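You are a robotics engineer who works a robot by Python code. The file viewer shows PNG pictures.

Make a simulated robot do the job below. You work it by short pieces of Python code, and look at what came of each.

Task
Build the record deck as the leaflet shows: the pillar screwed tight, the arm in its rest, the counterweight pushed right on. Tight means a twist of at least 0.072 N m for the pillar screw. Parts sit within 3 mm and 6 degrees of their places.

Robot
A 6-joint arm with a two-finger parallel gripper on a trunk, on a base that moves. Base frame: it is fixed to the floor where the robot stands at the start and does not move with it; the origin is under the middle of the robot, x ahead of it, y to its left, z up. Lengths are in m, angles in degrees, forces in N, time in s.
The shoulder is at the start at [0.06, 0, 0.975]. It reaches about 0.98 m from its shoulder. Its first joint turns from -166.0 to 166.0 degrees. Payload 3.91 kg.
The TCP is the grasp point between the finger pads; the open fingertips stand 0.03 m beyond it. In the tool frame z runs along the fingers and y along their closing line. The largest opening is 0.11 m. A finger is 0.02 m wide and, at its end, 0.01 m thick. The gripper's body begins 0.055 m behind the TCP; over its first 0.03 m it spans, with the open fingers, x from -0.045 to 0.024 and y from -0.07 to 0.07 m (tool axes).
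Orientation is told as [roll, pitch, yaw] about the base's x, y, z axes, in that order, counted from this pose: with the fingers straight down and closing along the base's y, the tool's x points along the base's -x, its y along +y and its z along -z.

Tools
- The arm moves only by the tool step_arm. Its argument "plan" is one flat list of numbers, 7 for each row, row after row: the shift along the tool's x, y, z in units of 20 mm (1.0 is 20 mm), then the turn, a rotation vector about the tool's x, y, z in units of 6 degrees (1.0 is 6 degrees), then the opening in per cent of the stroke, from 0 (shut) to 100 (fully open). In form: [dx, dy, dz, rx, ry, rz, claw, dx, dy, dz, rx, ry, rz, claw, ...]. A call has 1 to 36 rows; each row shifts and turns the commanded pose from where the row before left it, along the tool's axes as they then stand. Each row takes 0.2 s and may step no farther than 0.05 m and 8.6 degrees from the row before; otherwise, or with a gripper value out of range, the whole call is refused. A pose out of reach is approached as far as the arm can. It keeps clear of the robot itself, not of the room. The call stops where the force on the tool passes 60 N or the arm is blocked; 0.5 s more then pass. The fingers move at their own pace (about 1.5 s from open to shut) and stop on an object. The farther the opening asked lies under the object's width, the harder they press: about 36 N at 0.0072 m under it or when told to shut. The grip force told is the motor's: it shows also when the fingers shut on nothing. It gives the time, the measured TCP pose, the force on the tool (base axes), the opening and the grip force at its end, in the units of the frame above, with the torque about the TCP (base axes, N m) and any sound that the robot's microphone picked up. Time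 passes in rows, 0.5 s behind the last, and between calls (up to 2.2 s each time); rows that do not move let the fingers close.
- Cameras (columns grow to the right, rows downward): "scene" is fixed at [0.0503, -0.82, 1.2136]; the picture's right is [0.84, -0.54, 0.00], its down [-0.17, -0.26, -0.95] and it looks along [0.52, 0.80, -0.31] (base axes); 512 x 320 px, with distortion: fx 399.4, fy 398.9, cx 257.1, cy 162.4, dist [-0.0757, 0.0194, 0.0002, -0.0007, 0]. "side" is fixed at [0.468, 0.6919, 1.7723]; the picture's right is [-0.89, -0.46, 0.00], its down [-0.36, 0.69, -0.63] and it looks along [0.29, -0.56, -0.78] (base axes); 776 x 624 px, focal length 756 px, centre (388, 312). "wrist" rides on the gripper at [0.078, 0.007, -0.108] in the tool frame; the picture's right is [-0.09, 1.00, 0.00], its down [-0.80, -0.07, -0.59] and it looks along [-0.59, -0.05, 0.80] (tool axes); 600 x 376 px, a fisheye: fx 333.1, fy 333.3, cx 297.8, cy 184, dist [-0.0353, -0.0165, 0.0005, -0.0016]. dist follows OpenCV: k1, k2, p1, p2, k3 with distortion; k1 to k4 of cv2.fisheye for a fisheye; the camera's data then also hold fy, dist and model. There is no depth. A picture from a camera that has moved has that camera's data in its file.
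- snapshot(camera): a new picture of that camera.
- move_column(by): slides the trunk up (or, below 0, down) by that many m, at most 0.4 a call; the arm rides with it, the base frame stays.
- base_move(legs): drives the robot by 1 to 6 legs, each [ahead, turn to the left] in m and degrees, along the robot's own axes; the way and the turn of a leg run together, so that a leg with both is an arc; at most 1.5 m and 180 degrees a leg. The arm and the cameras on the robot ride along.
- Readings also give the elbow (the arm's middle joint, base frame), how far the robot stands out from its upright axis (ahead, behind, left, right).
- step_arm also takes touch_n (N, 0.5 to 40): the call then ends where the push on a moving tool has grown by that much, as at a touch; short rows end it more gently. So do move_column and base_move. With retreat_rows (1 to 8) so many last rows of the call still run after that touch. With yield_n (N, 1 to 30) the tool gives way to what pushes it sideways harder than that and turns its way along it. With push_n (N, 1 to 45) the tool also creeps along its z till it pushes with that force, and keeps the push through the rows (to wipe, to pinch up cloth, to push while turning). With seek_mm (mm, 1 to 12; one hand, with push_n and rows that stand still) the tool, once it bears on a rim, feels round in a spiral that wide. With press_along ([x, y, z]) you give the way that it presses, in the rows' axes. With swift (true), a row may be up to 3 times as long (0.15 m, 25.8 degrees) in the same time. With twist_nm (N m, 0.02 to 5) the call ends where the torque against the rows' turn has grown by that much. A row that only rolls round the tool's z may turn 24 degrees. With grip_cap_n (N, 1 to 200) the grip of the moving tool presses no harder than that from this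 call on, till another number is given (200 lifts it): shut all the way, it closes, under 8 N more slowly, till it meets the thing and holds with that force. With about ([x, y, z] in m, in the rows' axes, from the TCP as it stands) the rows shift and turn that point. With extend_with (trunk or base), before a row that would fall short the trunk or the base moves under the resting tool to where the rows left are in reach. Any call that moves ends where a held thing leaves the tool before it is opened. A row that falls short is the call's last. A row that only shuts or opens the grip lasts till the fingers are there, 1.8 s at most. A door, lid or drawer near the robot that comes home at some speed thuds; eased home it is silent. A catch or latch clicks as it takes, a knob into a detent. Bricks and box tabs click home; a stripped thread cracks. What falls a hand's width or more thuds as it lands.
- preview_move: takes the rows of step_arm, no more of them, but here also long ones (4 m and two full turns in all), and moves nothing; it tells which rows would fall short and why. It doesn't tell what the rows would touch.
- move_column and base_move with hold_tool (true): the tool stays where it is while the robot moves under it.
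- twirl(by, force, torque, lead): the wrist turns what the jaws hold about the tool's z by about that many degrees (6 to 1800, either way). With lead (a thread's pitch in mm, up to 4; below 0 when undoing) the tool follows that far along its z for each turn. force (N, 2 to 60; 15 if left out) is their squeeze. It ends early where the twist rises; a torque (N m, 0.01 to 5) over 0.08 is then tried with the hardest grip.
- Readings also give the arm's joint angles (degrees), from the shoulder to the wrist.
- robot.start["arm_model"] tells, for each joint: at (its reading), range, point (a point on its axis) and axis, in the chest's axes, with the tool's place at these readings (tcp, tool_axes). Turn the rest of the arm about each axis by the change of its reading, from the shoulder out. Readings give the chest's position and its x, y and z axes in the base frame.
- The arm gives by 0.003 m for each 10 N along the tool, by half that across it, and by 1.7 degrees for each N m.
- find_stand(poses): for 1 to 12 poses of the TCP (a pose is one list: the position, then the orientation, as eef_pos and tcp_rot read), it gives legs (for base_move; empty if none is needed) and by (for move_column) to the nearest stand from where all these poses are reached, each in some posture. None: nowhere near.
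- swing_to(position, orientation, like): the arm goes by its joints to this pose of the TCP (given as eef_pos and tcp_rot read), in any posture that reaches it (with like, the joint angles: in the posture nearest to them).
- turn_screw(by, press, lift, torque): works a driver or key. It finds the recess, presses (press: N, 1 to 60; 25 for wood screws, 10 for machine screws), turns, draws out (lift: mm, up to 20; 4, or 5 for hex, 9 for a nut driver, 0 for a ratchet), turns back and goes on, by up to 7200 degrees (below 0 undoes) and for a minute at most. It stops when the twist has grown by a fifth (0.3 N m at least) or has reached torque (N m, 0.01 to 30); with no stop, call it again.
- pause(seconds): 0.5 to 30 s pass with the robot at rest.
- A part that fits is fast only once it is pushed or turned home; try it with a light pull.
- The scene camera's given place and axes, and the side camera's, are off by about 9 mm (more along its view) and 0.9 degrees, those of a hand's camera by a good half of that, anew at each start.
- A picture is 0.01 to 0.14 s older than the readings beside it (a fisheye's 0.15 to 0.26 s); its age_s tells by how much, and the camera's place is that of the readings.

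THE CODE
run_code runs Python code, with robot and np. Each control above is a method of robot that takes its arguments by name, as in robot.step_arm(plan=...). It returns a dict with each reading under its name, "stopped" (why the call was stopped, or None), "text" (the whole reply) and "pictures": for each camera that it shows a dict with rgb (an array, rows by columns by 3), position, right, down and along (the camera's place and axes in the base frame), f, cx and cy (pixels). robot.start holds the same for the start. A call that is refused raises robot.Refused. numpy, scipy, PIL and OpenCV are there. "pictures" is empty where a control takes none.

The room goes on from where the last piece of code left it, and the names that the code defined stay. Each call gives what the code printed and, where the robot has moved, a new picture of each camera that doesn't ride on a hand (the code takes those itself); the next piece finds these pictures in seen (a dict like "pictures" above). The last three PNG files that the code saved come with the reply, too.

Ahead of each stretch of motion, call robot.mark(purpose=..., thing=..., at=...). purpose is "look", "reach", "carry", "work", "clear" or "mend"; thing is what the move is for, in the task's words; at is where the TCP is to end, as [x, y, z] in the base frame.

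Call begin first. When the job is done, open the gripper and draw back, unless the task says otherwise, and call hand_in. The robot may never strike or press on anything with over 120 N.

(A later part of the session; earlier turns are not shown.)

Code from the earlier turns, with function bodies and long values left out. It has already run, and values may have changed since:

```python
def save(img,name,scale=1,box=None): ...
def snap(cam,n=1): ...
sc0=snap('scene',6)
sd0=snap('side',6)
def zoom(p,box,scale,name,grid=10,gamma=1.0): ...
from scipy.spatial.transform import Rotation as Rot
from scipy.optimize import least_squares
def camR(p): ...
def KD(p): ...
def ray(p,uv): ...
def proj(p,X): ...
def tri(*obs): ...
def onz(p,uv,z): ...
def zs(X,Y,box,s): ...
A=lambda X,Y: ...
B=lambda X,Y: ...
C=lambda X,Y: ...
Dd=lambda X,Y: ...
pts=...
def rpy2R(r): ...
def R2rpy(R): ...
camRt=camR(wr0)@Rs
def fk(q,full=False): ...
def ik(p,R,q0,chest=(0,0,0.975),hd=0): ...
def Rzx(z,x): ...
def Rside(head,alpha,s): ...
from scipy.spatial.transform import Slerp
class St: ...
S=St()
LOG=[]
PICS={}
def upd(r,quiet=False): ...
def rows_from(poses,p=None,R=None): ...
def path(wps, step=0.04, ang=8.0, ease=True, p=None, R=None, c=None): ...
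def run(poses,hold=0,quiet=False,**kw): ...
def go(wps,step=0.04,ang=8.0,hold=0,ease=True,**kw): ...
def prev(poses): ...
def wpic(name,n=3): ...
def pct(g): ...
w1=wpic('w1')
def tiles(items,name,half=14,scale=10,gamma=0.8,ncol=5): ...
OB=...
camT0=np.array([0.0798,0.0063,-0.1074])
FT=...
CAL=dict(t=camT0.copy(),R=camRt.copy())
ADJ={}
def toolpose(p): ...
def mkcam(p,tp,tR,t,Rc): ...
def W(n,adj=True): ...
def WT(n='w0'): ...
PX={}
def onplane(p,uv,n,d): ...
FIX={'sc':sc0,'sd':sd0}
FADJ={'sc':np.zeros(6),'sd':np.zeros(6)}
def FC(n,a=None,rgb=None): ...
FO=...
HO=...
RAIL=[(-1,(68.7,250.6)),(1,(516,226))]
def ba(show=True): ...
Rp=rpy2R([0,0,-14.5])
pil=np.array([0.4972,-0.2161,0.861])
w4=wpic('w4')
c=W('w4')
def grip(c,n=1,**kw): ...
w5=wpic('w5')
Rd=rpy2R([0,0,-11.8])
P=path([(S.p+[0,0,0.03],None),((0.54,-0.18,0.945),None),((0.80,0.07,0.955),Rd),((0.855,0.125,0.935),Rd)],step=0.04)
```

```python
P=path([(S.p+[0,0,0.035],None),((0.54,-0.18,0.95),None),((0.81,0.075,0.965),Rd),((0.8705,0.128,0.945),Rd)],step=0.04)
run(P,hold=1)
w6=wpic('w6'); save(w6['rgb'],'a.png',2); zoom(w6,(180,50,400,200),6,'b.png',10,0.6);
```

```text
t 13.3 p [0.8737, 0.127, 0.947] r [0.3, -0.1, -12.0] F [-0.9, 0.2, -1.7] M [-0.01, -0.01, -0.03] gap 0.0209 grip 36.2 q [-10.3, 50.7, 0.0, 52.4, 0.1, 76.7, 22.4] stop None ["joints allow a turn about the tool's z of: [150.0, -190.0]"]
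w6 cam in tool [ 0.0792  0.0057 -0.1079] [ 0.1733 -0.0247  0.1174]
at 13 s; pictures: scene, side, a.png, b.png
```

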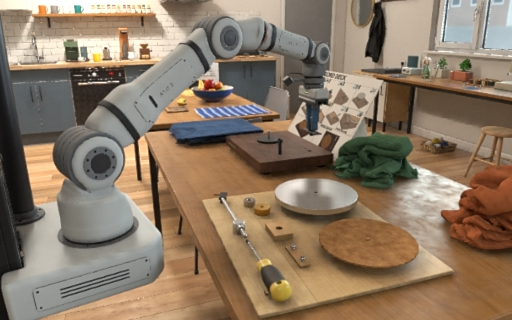

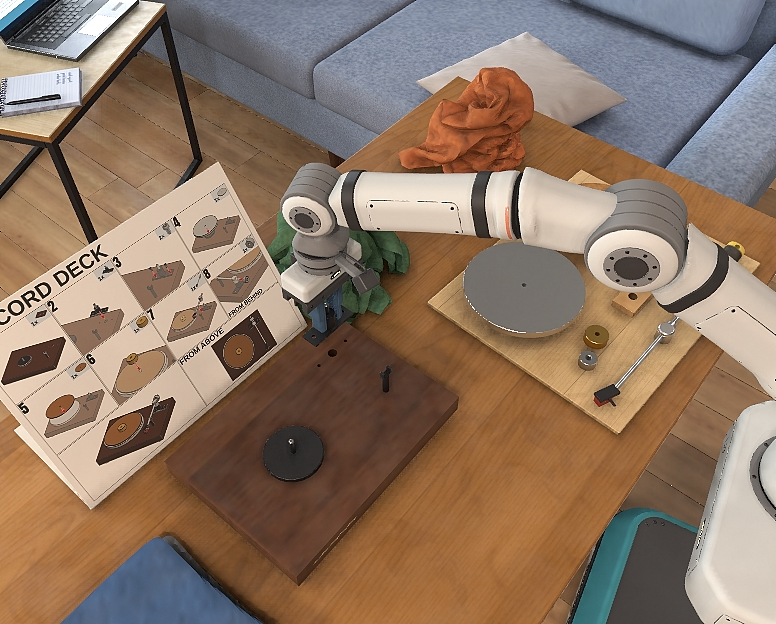

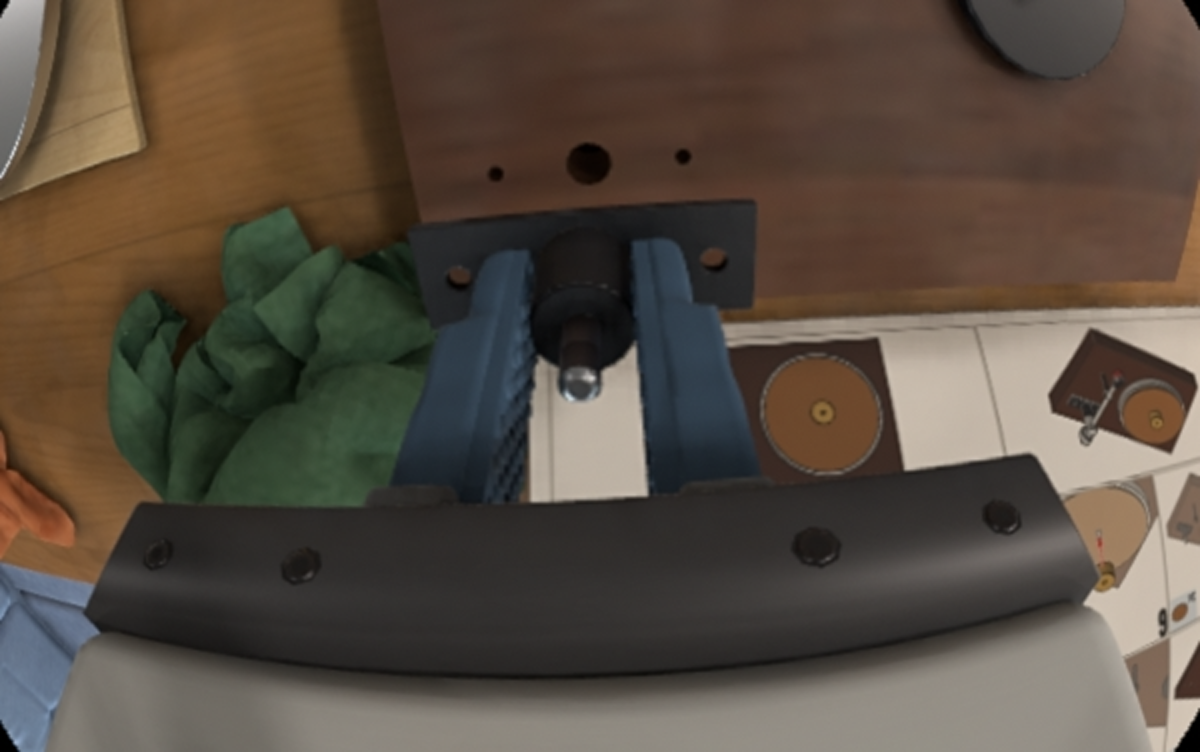

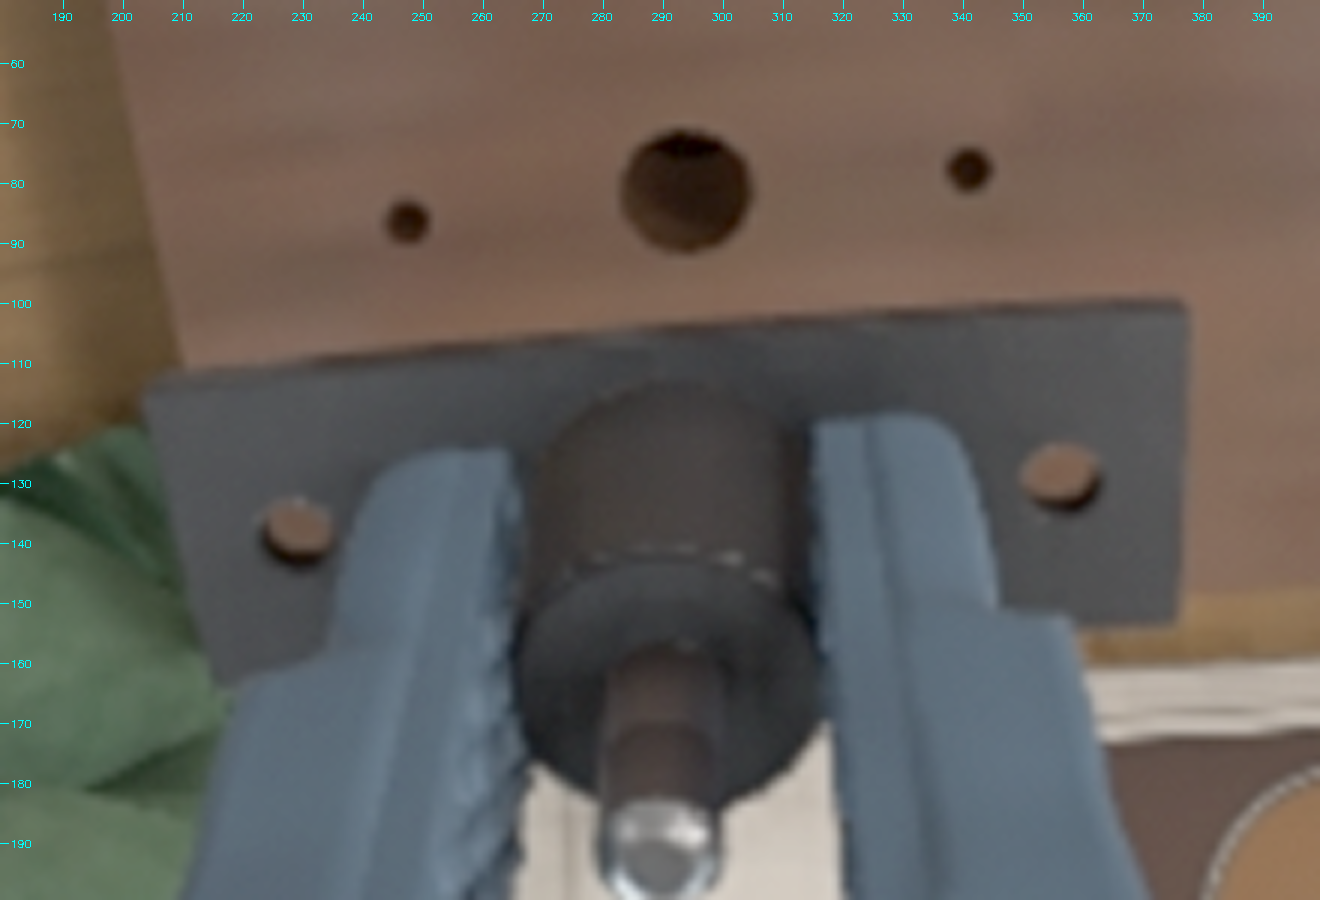

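```python
def blob(p,uv,r,dark=True,it=2):
    g=p['rgb'].astype(float).mean(2); yy,xx=np.mgrid[:g.shape[0],:g.shape[1]]; uv=np.array(uv,float)
    for _ in range(it):
        d=np.hypot(xx-uv[0],yy-uv[1]); bg=np.median(g[(d>r)&(d<r+2)]); fg=np.median(g[d<r*0.45])
        w=np.clip(((g-bg)/(fg-bg)-0.25)/0.5,0,1)*(d<=r); uv=np.array([(w*xx).sum(),(w*yy).sum()])/w.sum()
    return uv,2*np.sqrt(w.sum()/np.pi)
b0=blob(w6,(294,81),13); bL=blob(w6,(341,77.5),6); bR=blob(w6,(247.5,86.3),6); print(b0,bL,bR)
OB['big']={'w6':tuple(b0[0])}; OB['dhL']={'w6':tuple(bL[0])}; OB['dhR']={'w6':tuple(bR[0])}; FO['dhR']={'sd':C(741.5,163)}
OB['dFL']={'w6':(587.7,140)}; OB['bFL']={'w6':(72.5,75),'w1':(156.5,246.5)}; FO['bFL']={'sd':(427.6,302)}
OB['phL']['w5']=(356.5,128.9); OB['phR']['w5']=(229.2,138.3); OB['pin']['w5']=(289.6,192.6)
OB['puck']['w4']=tuple(blob(w4,(498.5,124.7),8)[0]); OB['s1']['w4']=(151.3,142.5); OB['s2']['w4']=(89.3,151.7); OB['cw']['w4']=(564,102.5)
FT+= [(0.0209,-1,1,(264.3,124)),(0.0209,1,1,(315.3,119.6)),(0.0353,-1,1,(249,126.3)),(0.0353,1,1,(333,118.9))]
tiles([(k+' '+n,PICS[n],uv) for k in OB for n,uv in OB[k].items() if n in('w4','w5','w6')]+[('f',w4,FT[-2][3]),('f',w4,FT[-1][3]),('f',w5,FT[-4][3]),('f',w5,FT[-3][3]),('bFL',w1,OB['bFL']['w1'])],'a.png',12,10,0.6,6)
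ba()
def pair(c,a,b,L):
    ra,rb=ray(c,a),ray(c,b); d=L/np.linalg.norm(ra/ra[2]-rb/rb[2]); return c['position']+ra/ra[2]*d,c['position']+rb/rb[2]*d
a,b=pair(WT(),(356.5,128.9),(229.2,138.3),0.06); print('plate',a,b,(a+b)/2,np.degrees(np.arctan2((a-b)[0],(a-b)[1])))
a,b=pair(WT(),bL[0],bR[0],0.06); print('deck',a,b,(a+b)/2,np.degrees(np.arctan2((a-b)[0],(a-b)[1])))
```

```text
(array([293.9656,  81.3986]), np.float64(21.24222579674455)) (array([341.0986,  77.8596]), np.float64(7.456367867902157)) (array([247.5388,  86.6663]), np.float64(7.279095540935999))
t [ 0.0716  0.0096 -0.0994] rot [-0.2282 -0.0517 -0.0856] dl,hw,dz,dY,g2,g3 [ 0.0007 -0.0005  0.0004 -0.0162  0.0044  0.0048] 
sd [0.0004 0.0002 0.0006 0.0014 0.0023 0.0011 0.0002 0.0001 0.0007 0.0007 0.0004 0.0004] rms 0.6717257911100348 {'sc': array([ 0.0003,  0.0016, -0.0048, -0.002 ,  0.001 , -0.0058]), 'sd': array([ 0.0074, -0.0015,  0.0055,  0.0018, -0.0043,  0.0017])}
puck [ 0.5255 -0.1117  0.8229] [ 0.2 -0.  -0.1 -0.3 -0.   0.2  0.1  0.1 -0.  -0.1  0.1  0.   0.2 -0.1]
plat [ 0.6627 -0.142   0.8376] [ 0.2  0.1 -0.1  0.2  0.   0.1  0.3  0.3]
phL [ 0.5051 -0.1871  0.825 ] [-0.1  0.2 -0.  -0.4 -0.1  0.   0.1  0.   0.8 -0.   0.   0. ]
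phR [ 0.49   -0.245   0.8246] [ 0.1 -0.1 -0.1 -0.   0.2  0.  -0.1  0. ]
bNL [0.4413 0.0362 0.8041] [ 0.   0.5 -0.6 -0.3 -0.2  0.2 -0.4  0.9]
dNR [0.6672 0.1104 0.8426] [ 0.2 -0.  -0.1  0.1 -0.3  0.1  0.1 -0.1]
hs [0.4952 0.0005 0.8262] [-0.1 -0.   0.2 -0.1 -0.1  0.1]
cw [ 0.5228 -0.0607  0.8229] [ 0.1  0.3 -0.   0.1  0.2 -0.2 -0.2 -0.   0.1 -0.1  0.2 -0. ]
pin [ 0.4981 -0.216   0.8686] [-0.2 -0.8  0.1  0.4  0.1  0.1 -0.  -0.1 -0.   0.2  0.4 -0. ]
s1 [ 0.4788 -0.2889  0.8189] [ 0.1  0.3  0.1 -0.3 -0.1  0.1 -0.   0.1 -0.  -0.   0.   0.3]
s2 [ 0.4673 -0.3323  0.819 ] [-0.1 -0.2  0.2 -0.2 -0.1  0.1 -0.  -0.1  0.3 -0.3 -0.2 -0.4]
pc1 [ 0.5212 -0.1815  0.8238] [ 0.2  0.3 -0.1 -0.1 -0.  -0.1]
pc2 [ 0.5    -0.2575  0.8252] [ 0.   0.3 -0.  -0.2]
pc3 [ 0.4738 -0.2499  0.8253] [ 0.   0.1 -0.  -0.1]
pc4 [ 0.4949 -0.1743  0.8227] [-0.  -0.2  0.   0.1]
big [0.8707 0.1277 0.8442] [ 0.   0.   0.1 -0.   0.2  0.1]
dhL [0.8772 0.1571 0.8433] [ 0.   0.2 -0.3 -0.   0.4  0.3]
dhR [0.8648 0.0983 0.8442] [0.  0.1 0.2 0.1]
dFL [0.982  0.3951 0.8429] [-0.  -0.3 -0.2  0.1 -0.4 -0.5]
bFL [ 0.8015 -0.0613  0.8021] [-0.2 -0.1 -0.1 -0.2 -1.6 -0. ]
hub [ 0.4314 -0.1649  0.8311] [-0.2  0.1 -0.1 -0.1]
bNR [ 0.3225 -0.4079  0.8053] [-0.  0. -0. -0.]
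spin [0.8316 0.3017 0.8791] [ 0.2 -0.1  0.   0.1]
dFR [0.912  0.0607 0.8443] [ 0.2 -0.2  0.1  0.1]
dNL [0.7376 0.443  0.8407] [ 0.3 -0.1  0.1  0.1]
mat [ 0.6033 -0.3645  0.8296] [-0.4  0.3 -0.2 -0.4]
drvhole [ 0.3693 -0.3928  0.8386] [-0.  0. -0. -0.]
[ 0.2 -0.1  0.6  0.1  0.  -0.2  0.4  0.4  0.1 -0.1  0.3 -0.2  0.3 -0.4 -0.5 -0.3  0.3 -0.5 -0.2 -0.1 -0.1  0.6  0.3  0.8 -1.  -0.1 -0.7  0.3] [-1.1 -2.6 -0.7 -2.6] [-0.9  0.1  0.8  0.9  0.4 -0.4 -0.9  0.4 -1.7 -1.   0.9  0.2 -0.3 -0.6  0.3 -0.2 -0.  -0.2  0.2  0.1  0.2 -1.4]
plate [0.0003 0.03   0.0377] [ 0.0007 -0.03    0.0377] [ 0.0005 -0.      0.0377] -0.38270204856422924
deck [0.0039 0.0302 0.1028] [ 0.0033 -0.0298  0.1028] [0.0036 0.0002 0.1028] 0.5585639589930218
at 13 s; pictures: a.png
```

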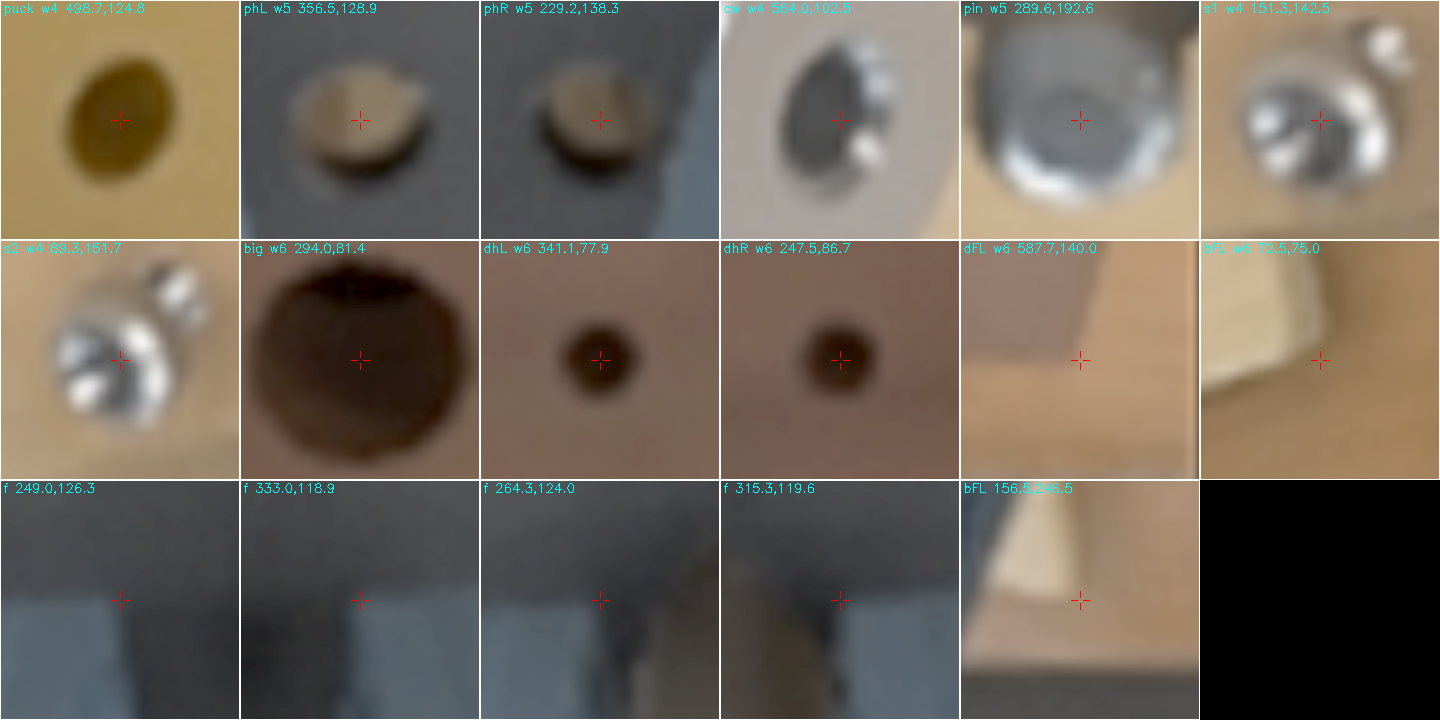

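```python
def tl(d,rv=(0,0,0),p=None,R=None):
    p=S.p if p is None else p; R=S.R if R is None else R
    return p+R@np.array(d,float), R@Rot.from_rotvec(np.radians(rv)).as_matrix()
z_start=S.p[2]
go([tl((0.0031,0.0002,0.025),(0,0,-0.94)),tl((0.0031,0.0002,0.044),(0,0,-0.94))],step=0.02)
run(path([tl((0,0,0.021))],step=0.002,ease=False),touch_n=4)
print('went down',z_start-S.p[2])
w7=wpic('w7'); zoom(w7,(180,70,400,220),6,'a.png',10,0.5);
```

```text
t 14.5 p [0.8682, 0.1281, 0.902] r [0.1, 0.1, -11.2] F [0.1, 0.0, -0.6] M [-0.01, 0.03, 0.02] gap 0.0209 grip 36.3 q [-10.5, 51.8, 0.0, 57.3, 0.1, 70.8, 21.6] stop None ["joints allow a turn about the tool's z of: [150.0, -190.0]"]
t 17.6 p [0.8695, 0.1282, 0.8848] r [0.0, 0.1, -11.2] F [-2.1, 0.4, 1.4] M [-0.08, 0.01, 0.0] gap 0.0209 grip 35.5 q [-10.5, 52.7, 0.0, 58.4, 0.0, 68.8, 21.7] stop stopped in row 11: the force on the tool changed by as much as was asked; the commanded pose now lies on the row's line, as far along as the tool got ["joints allow a turn about the tool's z of: [150.0, -190.0]", "stopped in row 11: the force on the tool changed by as much as was asked; the commanded pose now lies on the row's line, as far along as the tool got"]
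went down 0.06219999999999992
w7 cam in tool [ 0.0788  0.005  -0.107 ] [-0.0107 -0.1727 -0.1128]
at 18 s; pictures: scene, side, a.png
```

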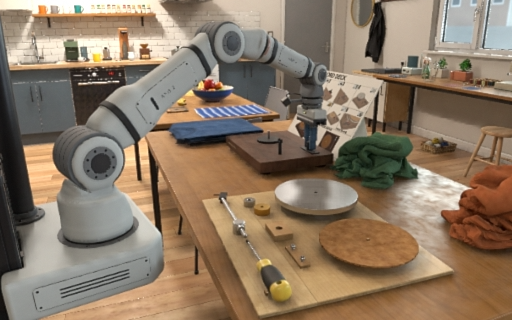

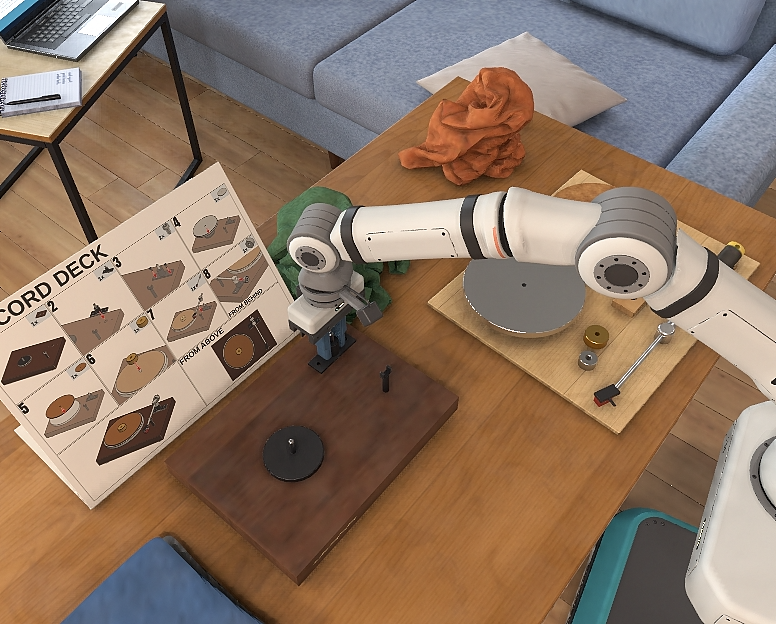

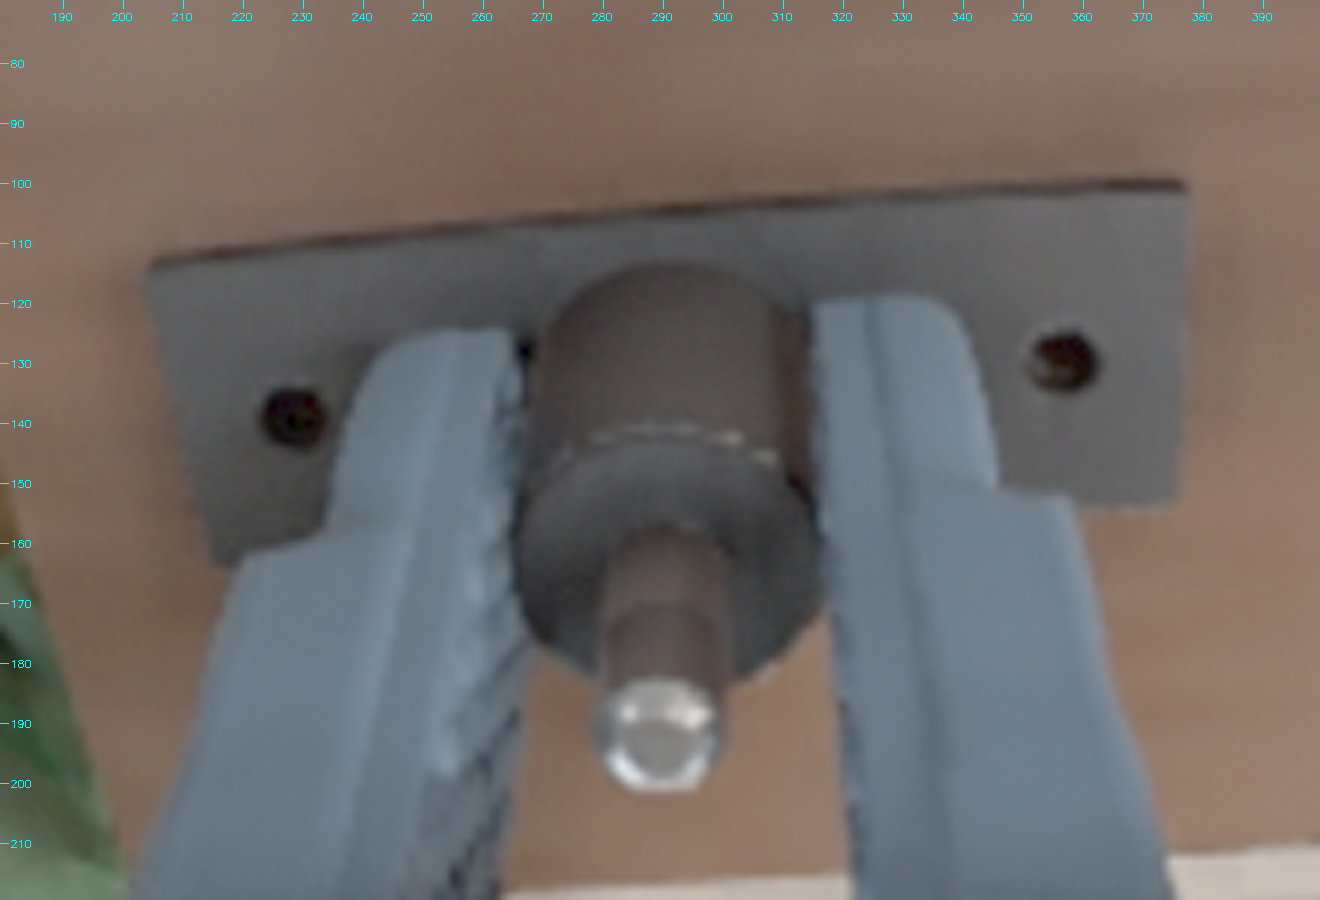

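```python
w7=wpic('w7',12)
tiles([('R',w7,(229.2,138.3)),('L',w7,(356.5,128.9)),('R',w6,(229.2,138.3)),('L',w6,(356.5,128.9))],'a.png',10,25,0.45,2)
print(W('w7')['position'], S.p+S.R@np.array([0.0005,0,0.0377]))
```

```text
w7 cam in tool [ 0.0788  0.005  -0.107 ] [-0.0107 -0.1727 -0.1128]
[0.8016 0.1508 0.984 ] [0.8689 0.1283 0.8471]
at 18 s; pictures: a.png
```

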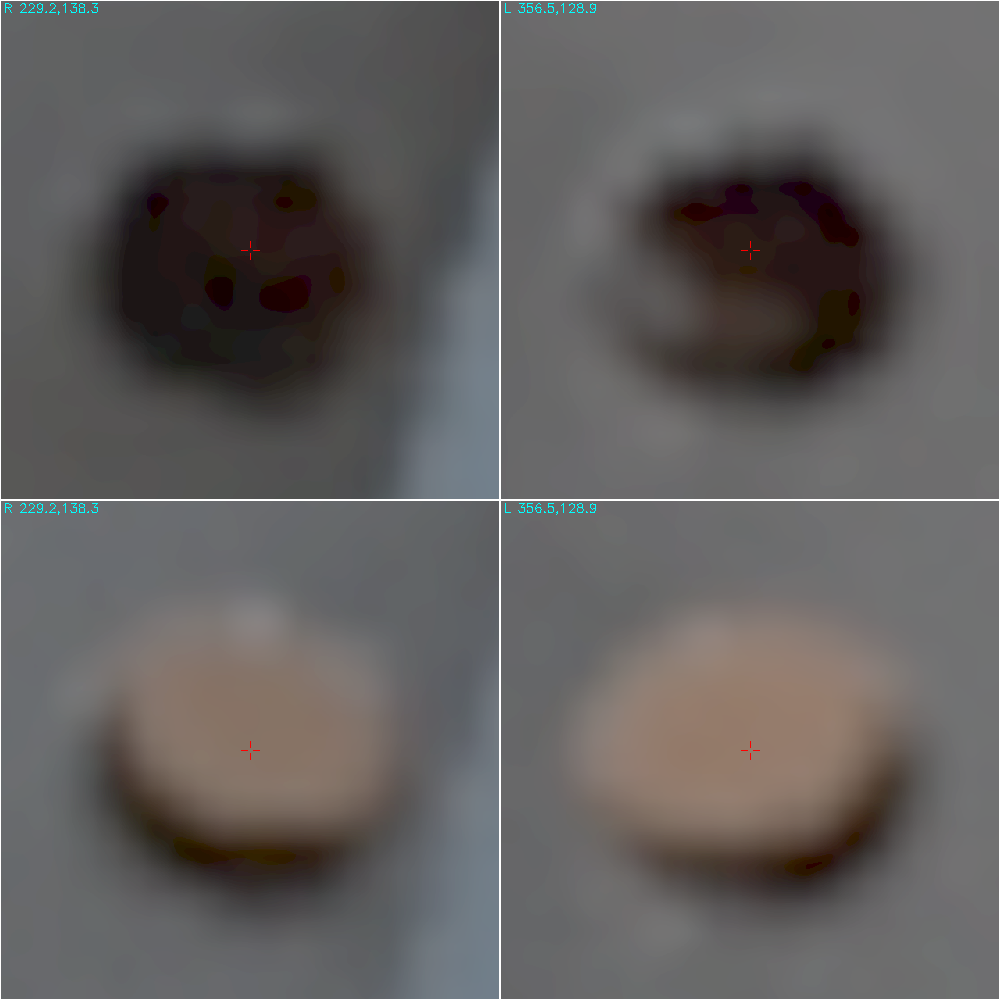

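```python
pil_seat=S.p+S.R@np.array([0.0005,0,0.0377])
robot.mark(purpose='clear',thing='pillar',at=(S.p+[0,0,0.055]).tolist())
grip(33)
w8=wpic('w8',6); zoom(w8,(180,70,400,220),6,'b.png',10,0.5)
robot.mark(purpose='reach',thing='pillar screw',at=[0.4788,-0.2889,0.844])
Rs1=rpy2R([0,0,-40])
go([(S.p+[0,0,0.055],None,33),((0.80,0.06,0.96),None,28),((0.53,-0.24,0.93),Rs1,20),((0.4788,-0.2889,0.872),Rs1,20)],step=0.045,hold=1)
w9=wpic('w9',6); save(w9['rgb'],'a.png',2); zoom(w9,(230,60,360,160),10,'c.png',10,0.8)
print(proj(W('w9'),PX['s1']),proj(W('w9'),PX['s2']))
```

```text
t 18.7 p [0.8698, 0.1282, 0.8845] r [0.0, 0.1, -11.2] F [0.4, -1.1, 0.2] M [0.03, 0.04, 0.01] gap 0.0367 grip 0.2 q [-10.5, 52.7, 0.0, 58.4, 0.0, 68.9, 21.7] stop None ['mean force: [-0.23, 0.22, 0.24]', "joints allow a turn about the tool's z of: [150.0, -190.0]"]
w8 cam in tool [ 0.0789  0.005  -0.107 ] [-0.007  -0.1566 -0.1132]
t 22.6 p [0.478, -0.2904, 0.8688] r [0.4, -0.1, -39.8] F [-0.8, -0.7, 0.2] M [0.0, -0.05, -0.01] gap 0.0219 grip 0.1 q [44.4, 18.1, 0.0, 124.3, 0.5, 37.5, -5.0] stop None ["joints allow a turn about the tool's z of: [170.0, -160.0]"]
w9 cam in tool [ 0.0778  0.0069 -0.108 ] [ 0.162  -0.0664 -0.0014]
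[294.721 119.33 ] [222.8954 158.4711]
at 23 s; pictures: scene, side, b.png, a.png, c.png
```

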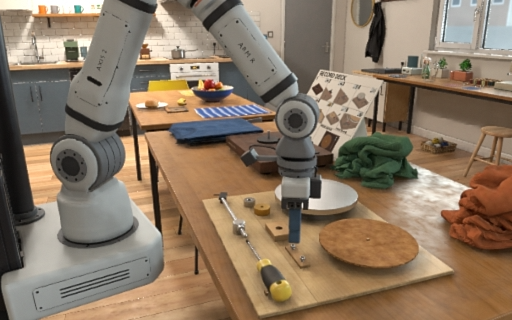

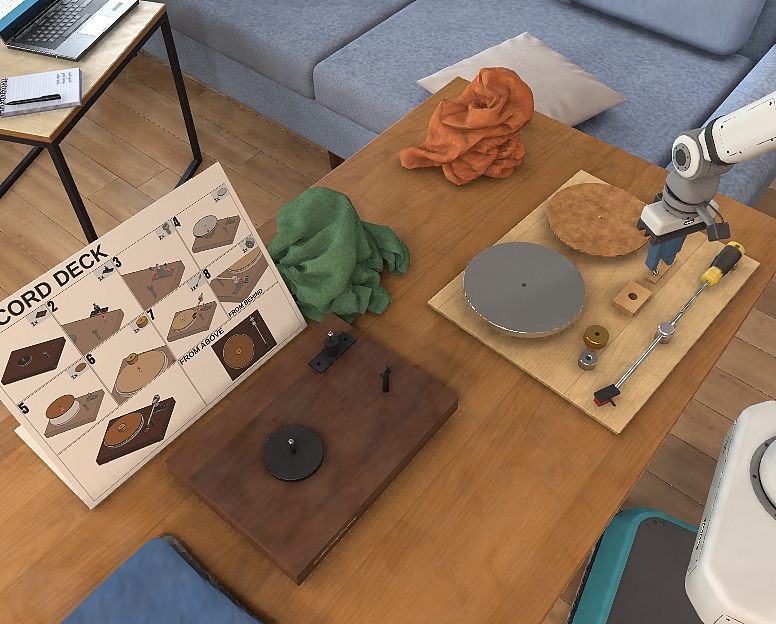

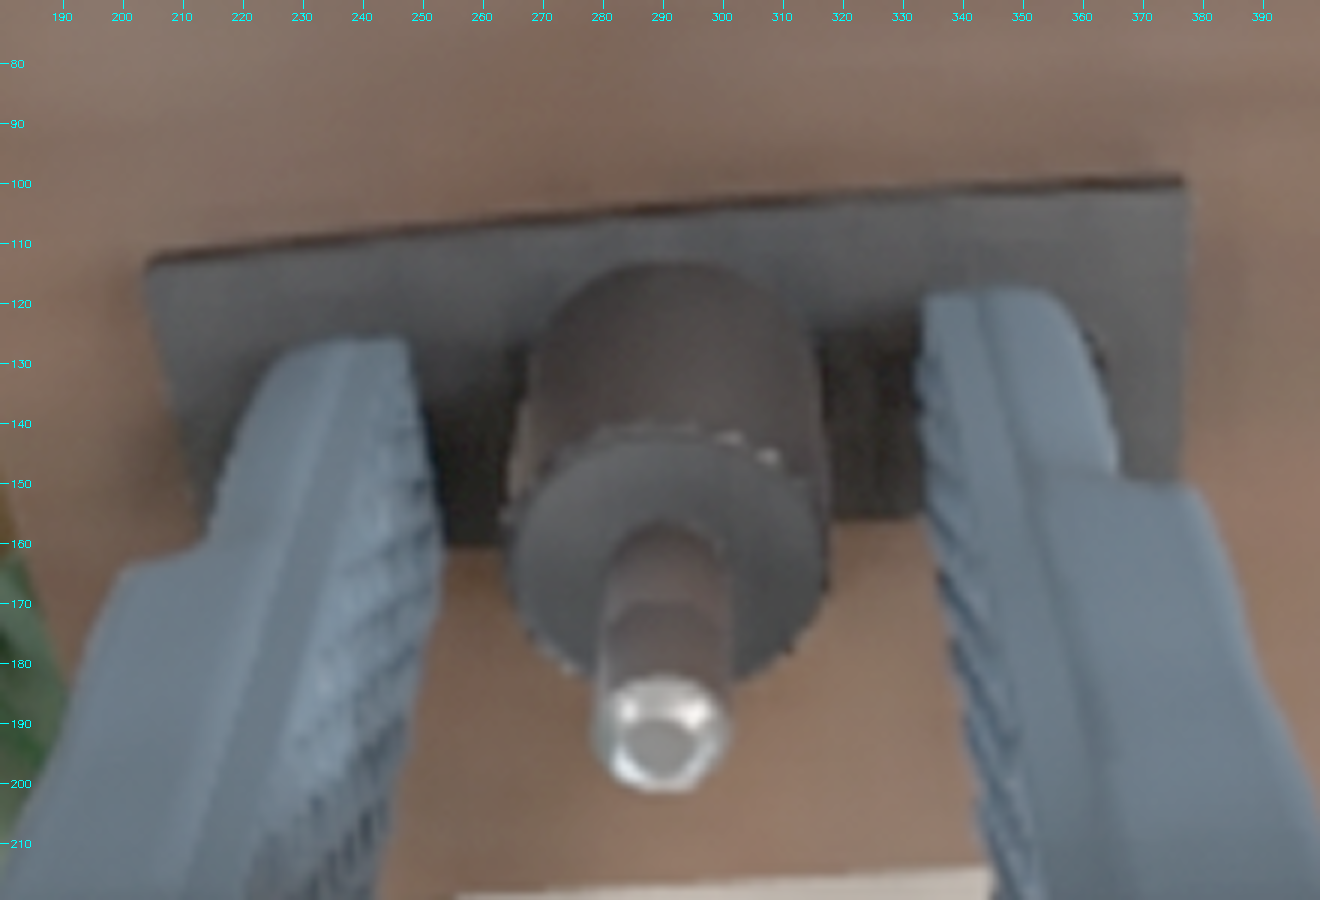

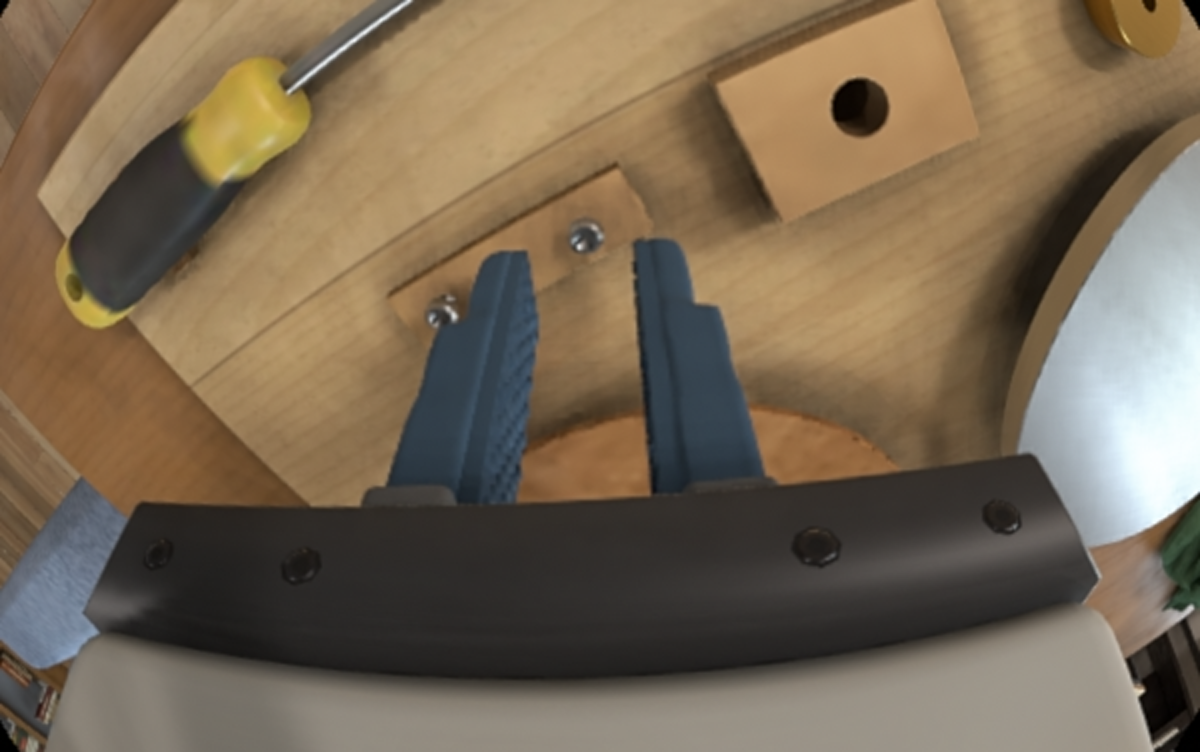

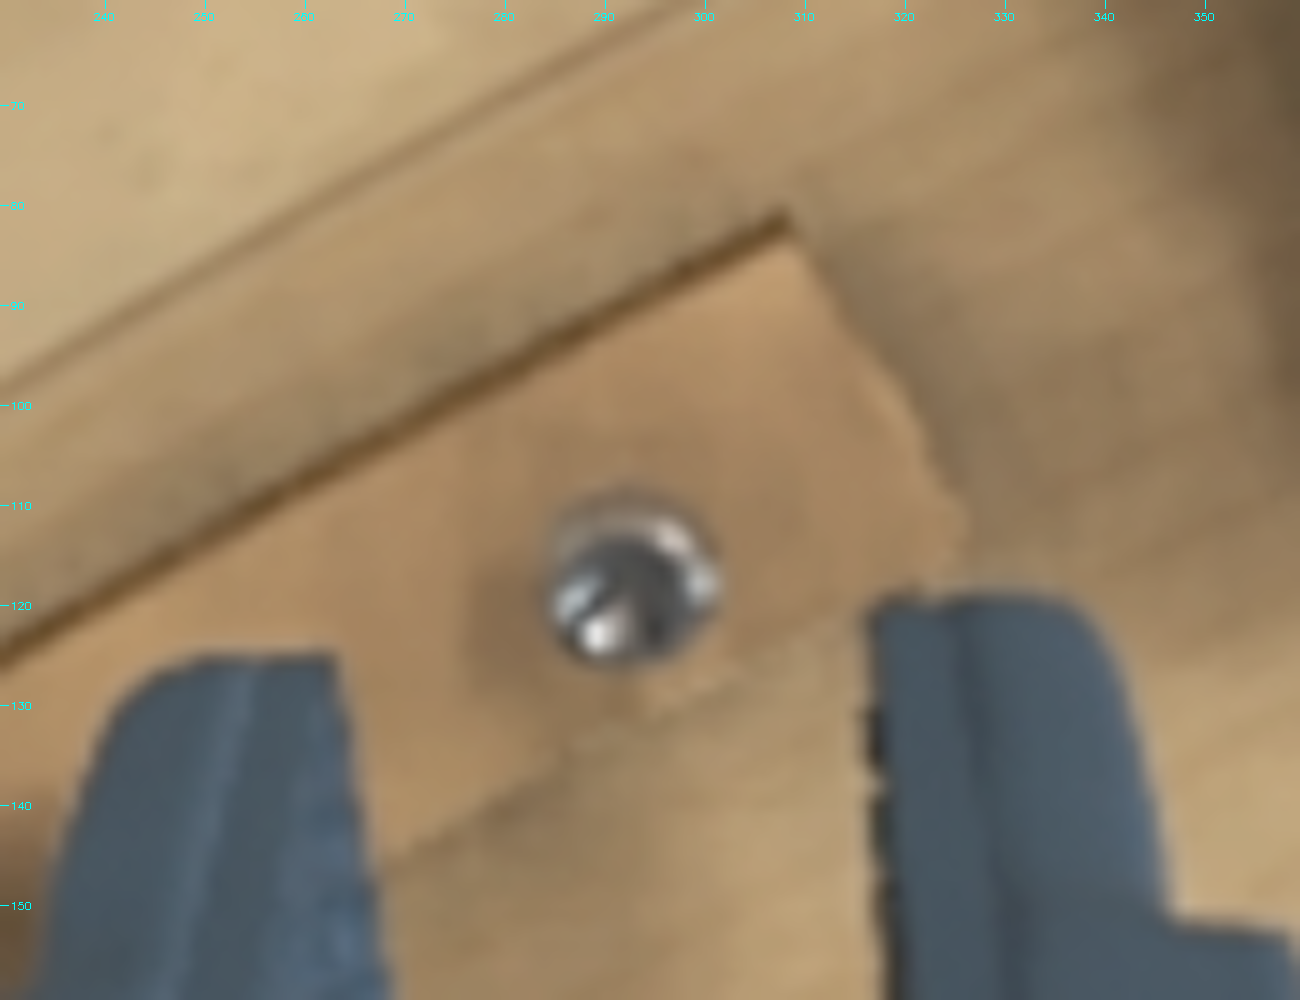

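```python
def T4(p,R): T=np.eye(4); T[:3,:3]=R; T[:3,3]=p; return T
def M4(l): return T4(l['eef_pos'],rpy2R(l['tcp_rot']))
Cm=T4([0.492,0.2148,1.07],rpy2R([0,0,0]))
tg={1:T4((0.49,-0.10,0.975),rpy2R([0,0,-9])),2:T4((0.49,-0.205,0.93),rpy2R([0,0,-11.6])),3:T4(pil,Rp),5:T4((0.8705,0.128,0.945),Rd),9:T4((0.4788,-0.2889,0.872),Rs1)}
for i in range(1,len(LOG)):
    if i in tg: Cm=Cm@np.linalg.inv(M4(LOG[i-1]))@tg[i]
    if i==6: Cm=Cm@T4([0.0031,0.0002,0.044],Rot.from_rotvec([0,0,np.radians(-0.94)]).as_matrix())
    if i==7: Cm=Cm@T4([0,0,0.0182],np.eye(3))
    print(i,Cm[:3,3],np.round(R2rpy(Cm[:3,:3]),2),'meas-cmd',np.array(LOG[i]['eef_pos'])-Cm[:3,3],np.round(np.array(LOG[i]['tcp_rot'])-R2rpy(Cm[:3,:3]),2))
OB['s1']['w9']=(292.8,118.6); OB['s2']['w9']=(220.7,157.5)
OB['hc1']={'w9':(308.5,83.5),'w4':(177.5,116),'w3':(197,87.7),'w2':(116.6,103)}
OB['hc2']={'w9':(194.5,148.5),'w4':(74,135),'w3':(111,99),'w2':(62,110.3)}
tiles([(k+' '+n,PICS[n],uv) for k in ('s1','s2','hc1','hc2') for n,uv in OB[k].items()],'a.png',12,10,0.8,6)
ba(False); print([(k,PX[k]) for k in ('s1','s2','hc1','hc2')]); print({k:np.round(v*1000,1) for k,v in ADJ.items()})
for n in ADJ: print(n,'cam-eef',np.round(1000*(toolpose(PICS[n])[0]-PICS[n]['tp']),1),'adj',np.round(ADJ[n][:3]*1000,1))
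```

```text
1 [ 0.4902 -0.1     0.9752] [ 0.02 -0.1  -9.  ] meas-cmd [-0.0014  0.0008  0.0002] [-0.12  0.2   0.  ]
2 [ 0.4915 -0.2057  0.9296] [  0.12  -0.19 -11.6 ] meas-cmd [-0.0023  0.001   0.0003] [0.18 0.19 0.2 ]
3 [ 0.4997 -0.2174  0.8608] [ -0.16  -0.2  -14.7 ] meas-cmd [-0.0023  0.0006  0.0004] [-0.14  0.1   0.1 ]
4 [ 0.4997 -0.2174  0.8608] [ -0.16  -0.2  -14.7 ] meas-cmd [-0.0021  0.0006 -0.    ] [-0.14  0.1   0.1 ]
5 [0.873  0.1266 0.9465] [  0.13  -0.11 -11.9 ] meas-cmd [0.0007 0.0004 0.0005] [ 0.17  0.01 -0.1 ]
6 [0.8701 0.1275 0.9025] [  0.13  -0.11 -10.96] meas-cmd [-0.0019  0.0006 -0.0005] [-0.03  0.21 -0.24]
7 [0.8701 0.1275 0.8843] [  0.13  -0.11 -10.96] meas-cmd [-0.0006  0.0007  0.0005] [-0.13  0.21 -0.24]
8 [0.8701 0.1275 0.8843] [  0.13  -0.11 -10.96] meas-cmd [-0.0003  0.0007  0.0002] [-0.13  0.21 -0.24]
9 [ 0.4809 -0.2912  0.8696] [  0.21  -0.12 -39.76] meas-cmd [-0.0029  0.0008 -0.0008] [ 0.19  0.02 -0.04]
t [ 0.0717  0.0097 -0.0995] rot [-0.2238 -0.0738 -0.1071] dl,hw,dz,dY,g2,g3 [ 0.0008 -0.0004  0.0005 -0.0161  0.0044  0.0048] 
sd [0.0004 0.0002 0.0006 0.0013 0.0023 0.0011 0.0002 0.0001 0.0007 0.0007 0.0004 0.0004] rms 0.6671462543722207 {'sc': array([ 0.    ,  0.0012, -0.005 , -0.0015,  0.0013, -0.0059]), 'sd': array([ 0.008 , -0.0013,  0.0058,  0.0018, -0.0038,  0.0014])}
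[('s1', array([ 0.4785, -0.2891,  0.8187])), ('s2', array([ 0.4669, -0.3325,  0.8189])), ('hc1', array([ 0.4738, -0.2729,  0.8081])), ('hc2', array([ 0.4536, -0.3418,  0.8136]))]
{'w0': array([ 0.4,  0.1,  0. ,  0.8, -1.6,  0.9]), 'w1': array([-0.4, -0.3,  0. , -0.8,  2.5, -0.5]), 'w2': array([ 0.2,  0. ,  0.1,  1.2, -0.6, -1.3]), 'w3': array([-0. ,  0.2,  0.2, -0.2,  0.2,  0.1]), 'w4': array([-0.4, -0.3, -0.3, -0.7,  0.4, -0.4]), 'w5': array([-0.2, -0.1, -0.1, -0. , -0. , -0. ]), 'w6': array([ 0.1, -0. ,  0.1, -0.9,  0.4,  0.5]), 'w9': array([ 0.8,  0.2,  0.1,  0.1, -0.4,  0.3])}
w0 cam-eef [ 0.2 -0.1  0.2] adj [0.4 0.1 0. ]
w1 cam-eef [ 0.   0.2 -0.1] adj [-0.4 -0.3  0. ]
w2 cam-eef [-0.4 -0.3  0.1] adj [0.2 0.  0.1]
w3 cam-eef [ 0.1 -0.1 -0.1] adj [-0.   0.2  0.2]
w4 cam-eef [0.9 0.7 0.9] adj [-0.4 -0.3 -0.3]
w5 cam-eef [0.9 0.7 0.9] adj [-0.2 -0.1 -0.1]
w6 cam-eef [ 0.2 -0.5  0.3] adj [ 0.1 -0.   0.1]
w9 cam-eef [ 0.9 -0.5  0.3] adj [0.8 0.2 0.1]
at 23 s; pictures: a.png
```

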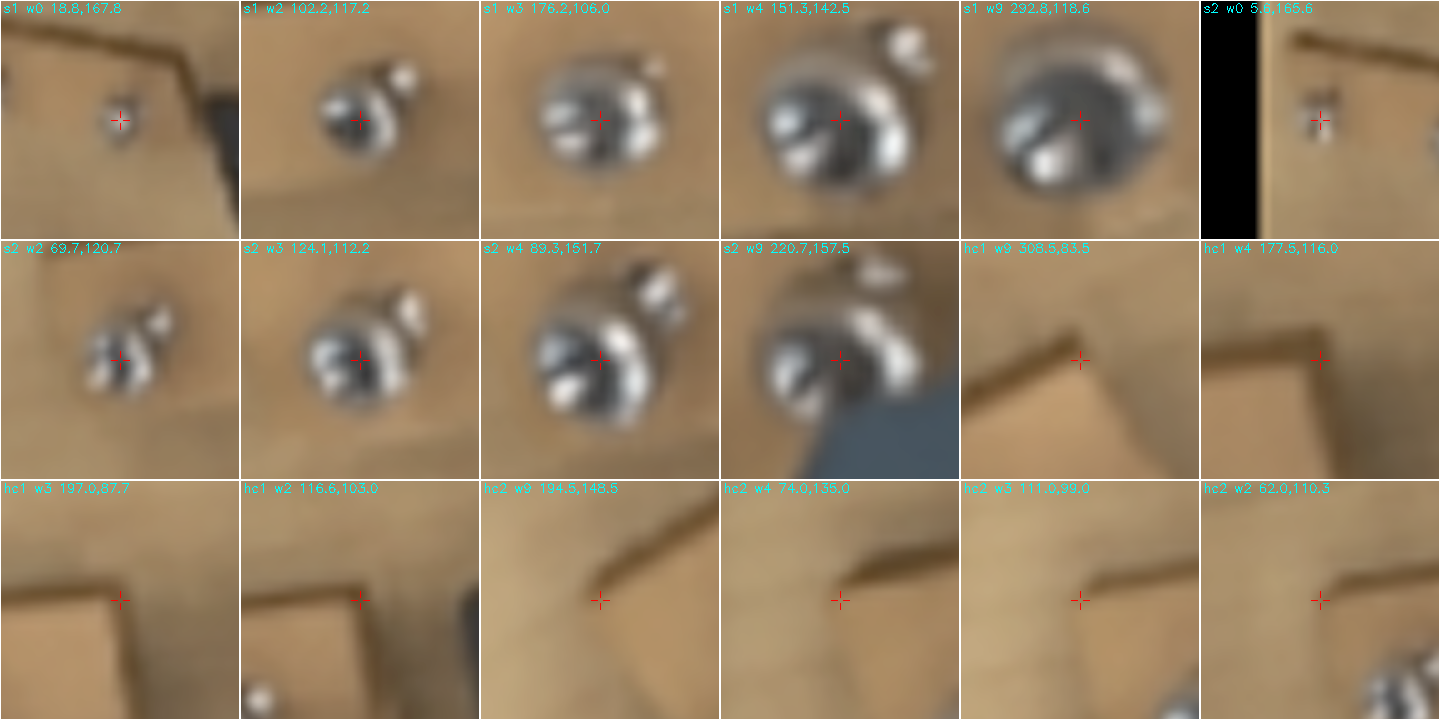

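```python
S.cp=Cm[:3,3]+[-0.0013,0.0007,0]; S.cR=Rot.from_rotvec(np.radians([0.02,0.12,-0.04])).as_matrix()@Cm[:3,:3]
def rows_from(poses,p=None,R=None):
    p=S.cp.copy() if p is None else p; R=S.cR.copy() if R is None else R; out=[]
    for P,Q,c in poses:
        out+=list(R.T@(P-p)/0.02)+list(np.degrees(Rot.from_matrix(R.T@Q).as_rotvec())/6)+[float(np.clip(c,0,100))]; p,R=P,Q
    return [float(x) for x in out]
_path=path
def path(wps,step=0.04,ang=8.0,ease=True,p=None,R=None,c=None): return _path(wps,step,ang,ease,S.cp.copy() if p is None else p,S.cR.copy() if R is None else R,c)
def run(poses,hold=0,quiet=False,**kw):
    poses=list(poses)+[poses[-1]]*hold; p_old=S.cp.copy(); R_old=S.cR.copy()
    r=robot.step_arm(plan=rows_from(poses),**kw); upd(r,quiet)
    if r['stopped'] is None and not any(k in kw for k in ('push_n','yield_n','seek_mm')):
        S.cp,S.cR,S.claw=poses[-1][0].copy(),poses[-1][1].copy(),poses[-1][2]
    else:
        pl=[(p_old,R_old,S.claw)]+poses; best=None
        for i in range(len(pl)-1):
            sl=Slerp([0,1],Rot.from_matrix([pl[i][1],pl[i+1][1]]))
            for u in np.linspace(0,1,21):
                P=pl[i][0]+u*(pl[i+1][0]-pl[i][0]); Q=sl(u).as_matrix(); e=np.linalg.norm(P-S.p)+0.1*Rot.from_matrix(Q.T@S.R).magnitude()
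                if best is None or e<best[0]: best=(e,P,Q,pl[i+1][2])
        S.cp,S.cR,S.claw=best[1:]
        if any(k in kw for k in ('push_n','yield_n','seek_mm')): S.cp=S.p.copy()
    if not quiet: print('   meas-cmd',np.round((S.p-S.cp)*1000,1),np.round(np.degrees(Rot.from_matrix(S.R@S.cR.T).as_rotvec()),2))
    return r
def tl(d,rv=(0,0,0),p=None,R=None):
    p=S.cp if p is None else p; R=S.cR if R is None else R
    return p+R@np.array(d,float), R@Rot.from_rotvec(np.radians(rv)).as_matrix()
def rel(n,X):
    # a world point, in the tool frame of picture n
    c=W(n); Rt=camR(c).T@CAL['R']; return Rt.T@(X-(c['position']-Rt@CAL['t']))
X=onz(W('w9'),OB['s1']['w9'],0.8187); d=rel('w9',X); print(X,d)
go([(S.cp+S.cR@(d-[0,0,0.0255]),Rs1,18)],step=0.012,hold=1)
w10=wpic('w10',6); zoom(w10,(230,90,360,190),10,'a.png',10,0.8); print(proj(WT(),np.array([0,0,0.0255])))
```

```text
[ 0.4787 -0.2891  0.8187] [0.0019 0.0002 0.0505]
t 23.8 p [0.4776, -0.2896, 0.843] r [0.3, -0.1, -39.8] F [0.0, -0.6, 0.3] M [-0.04, 0.0, 0.0] gap 0.0196 grip 0.1 q [44.3, 20.8, 0.0, 125.4, 0.4, 33.7, -4.9] stop None ["joints allow a turn about the tool's z of: [170.0, -160.0]"]
   meas-cmd [-0.7 -0.6 -1.6] [ 0.17 -0.27  0.2 ]
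w10 cam in tool [ 0.0774  0.0061 -0.1101] [ 0.0119 -0.0759 -0.0688]
[291.7268 147.1331]
at 24 s; pictures: scene, side, a.png
```

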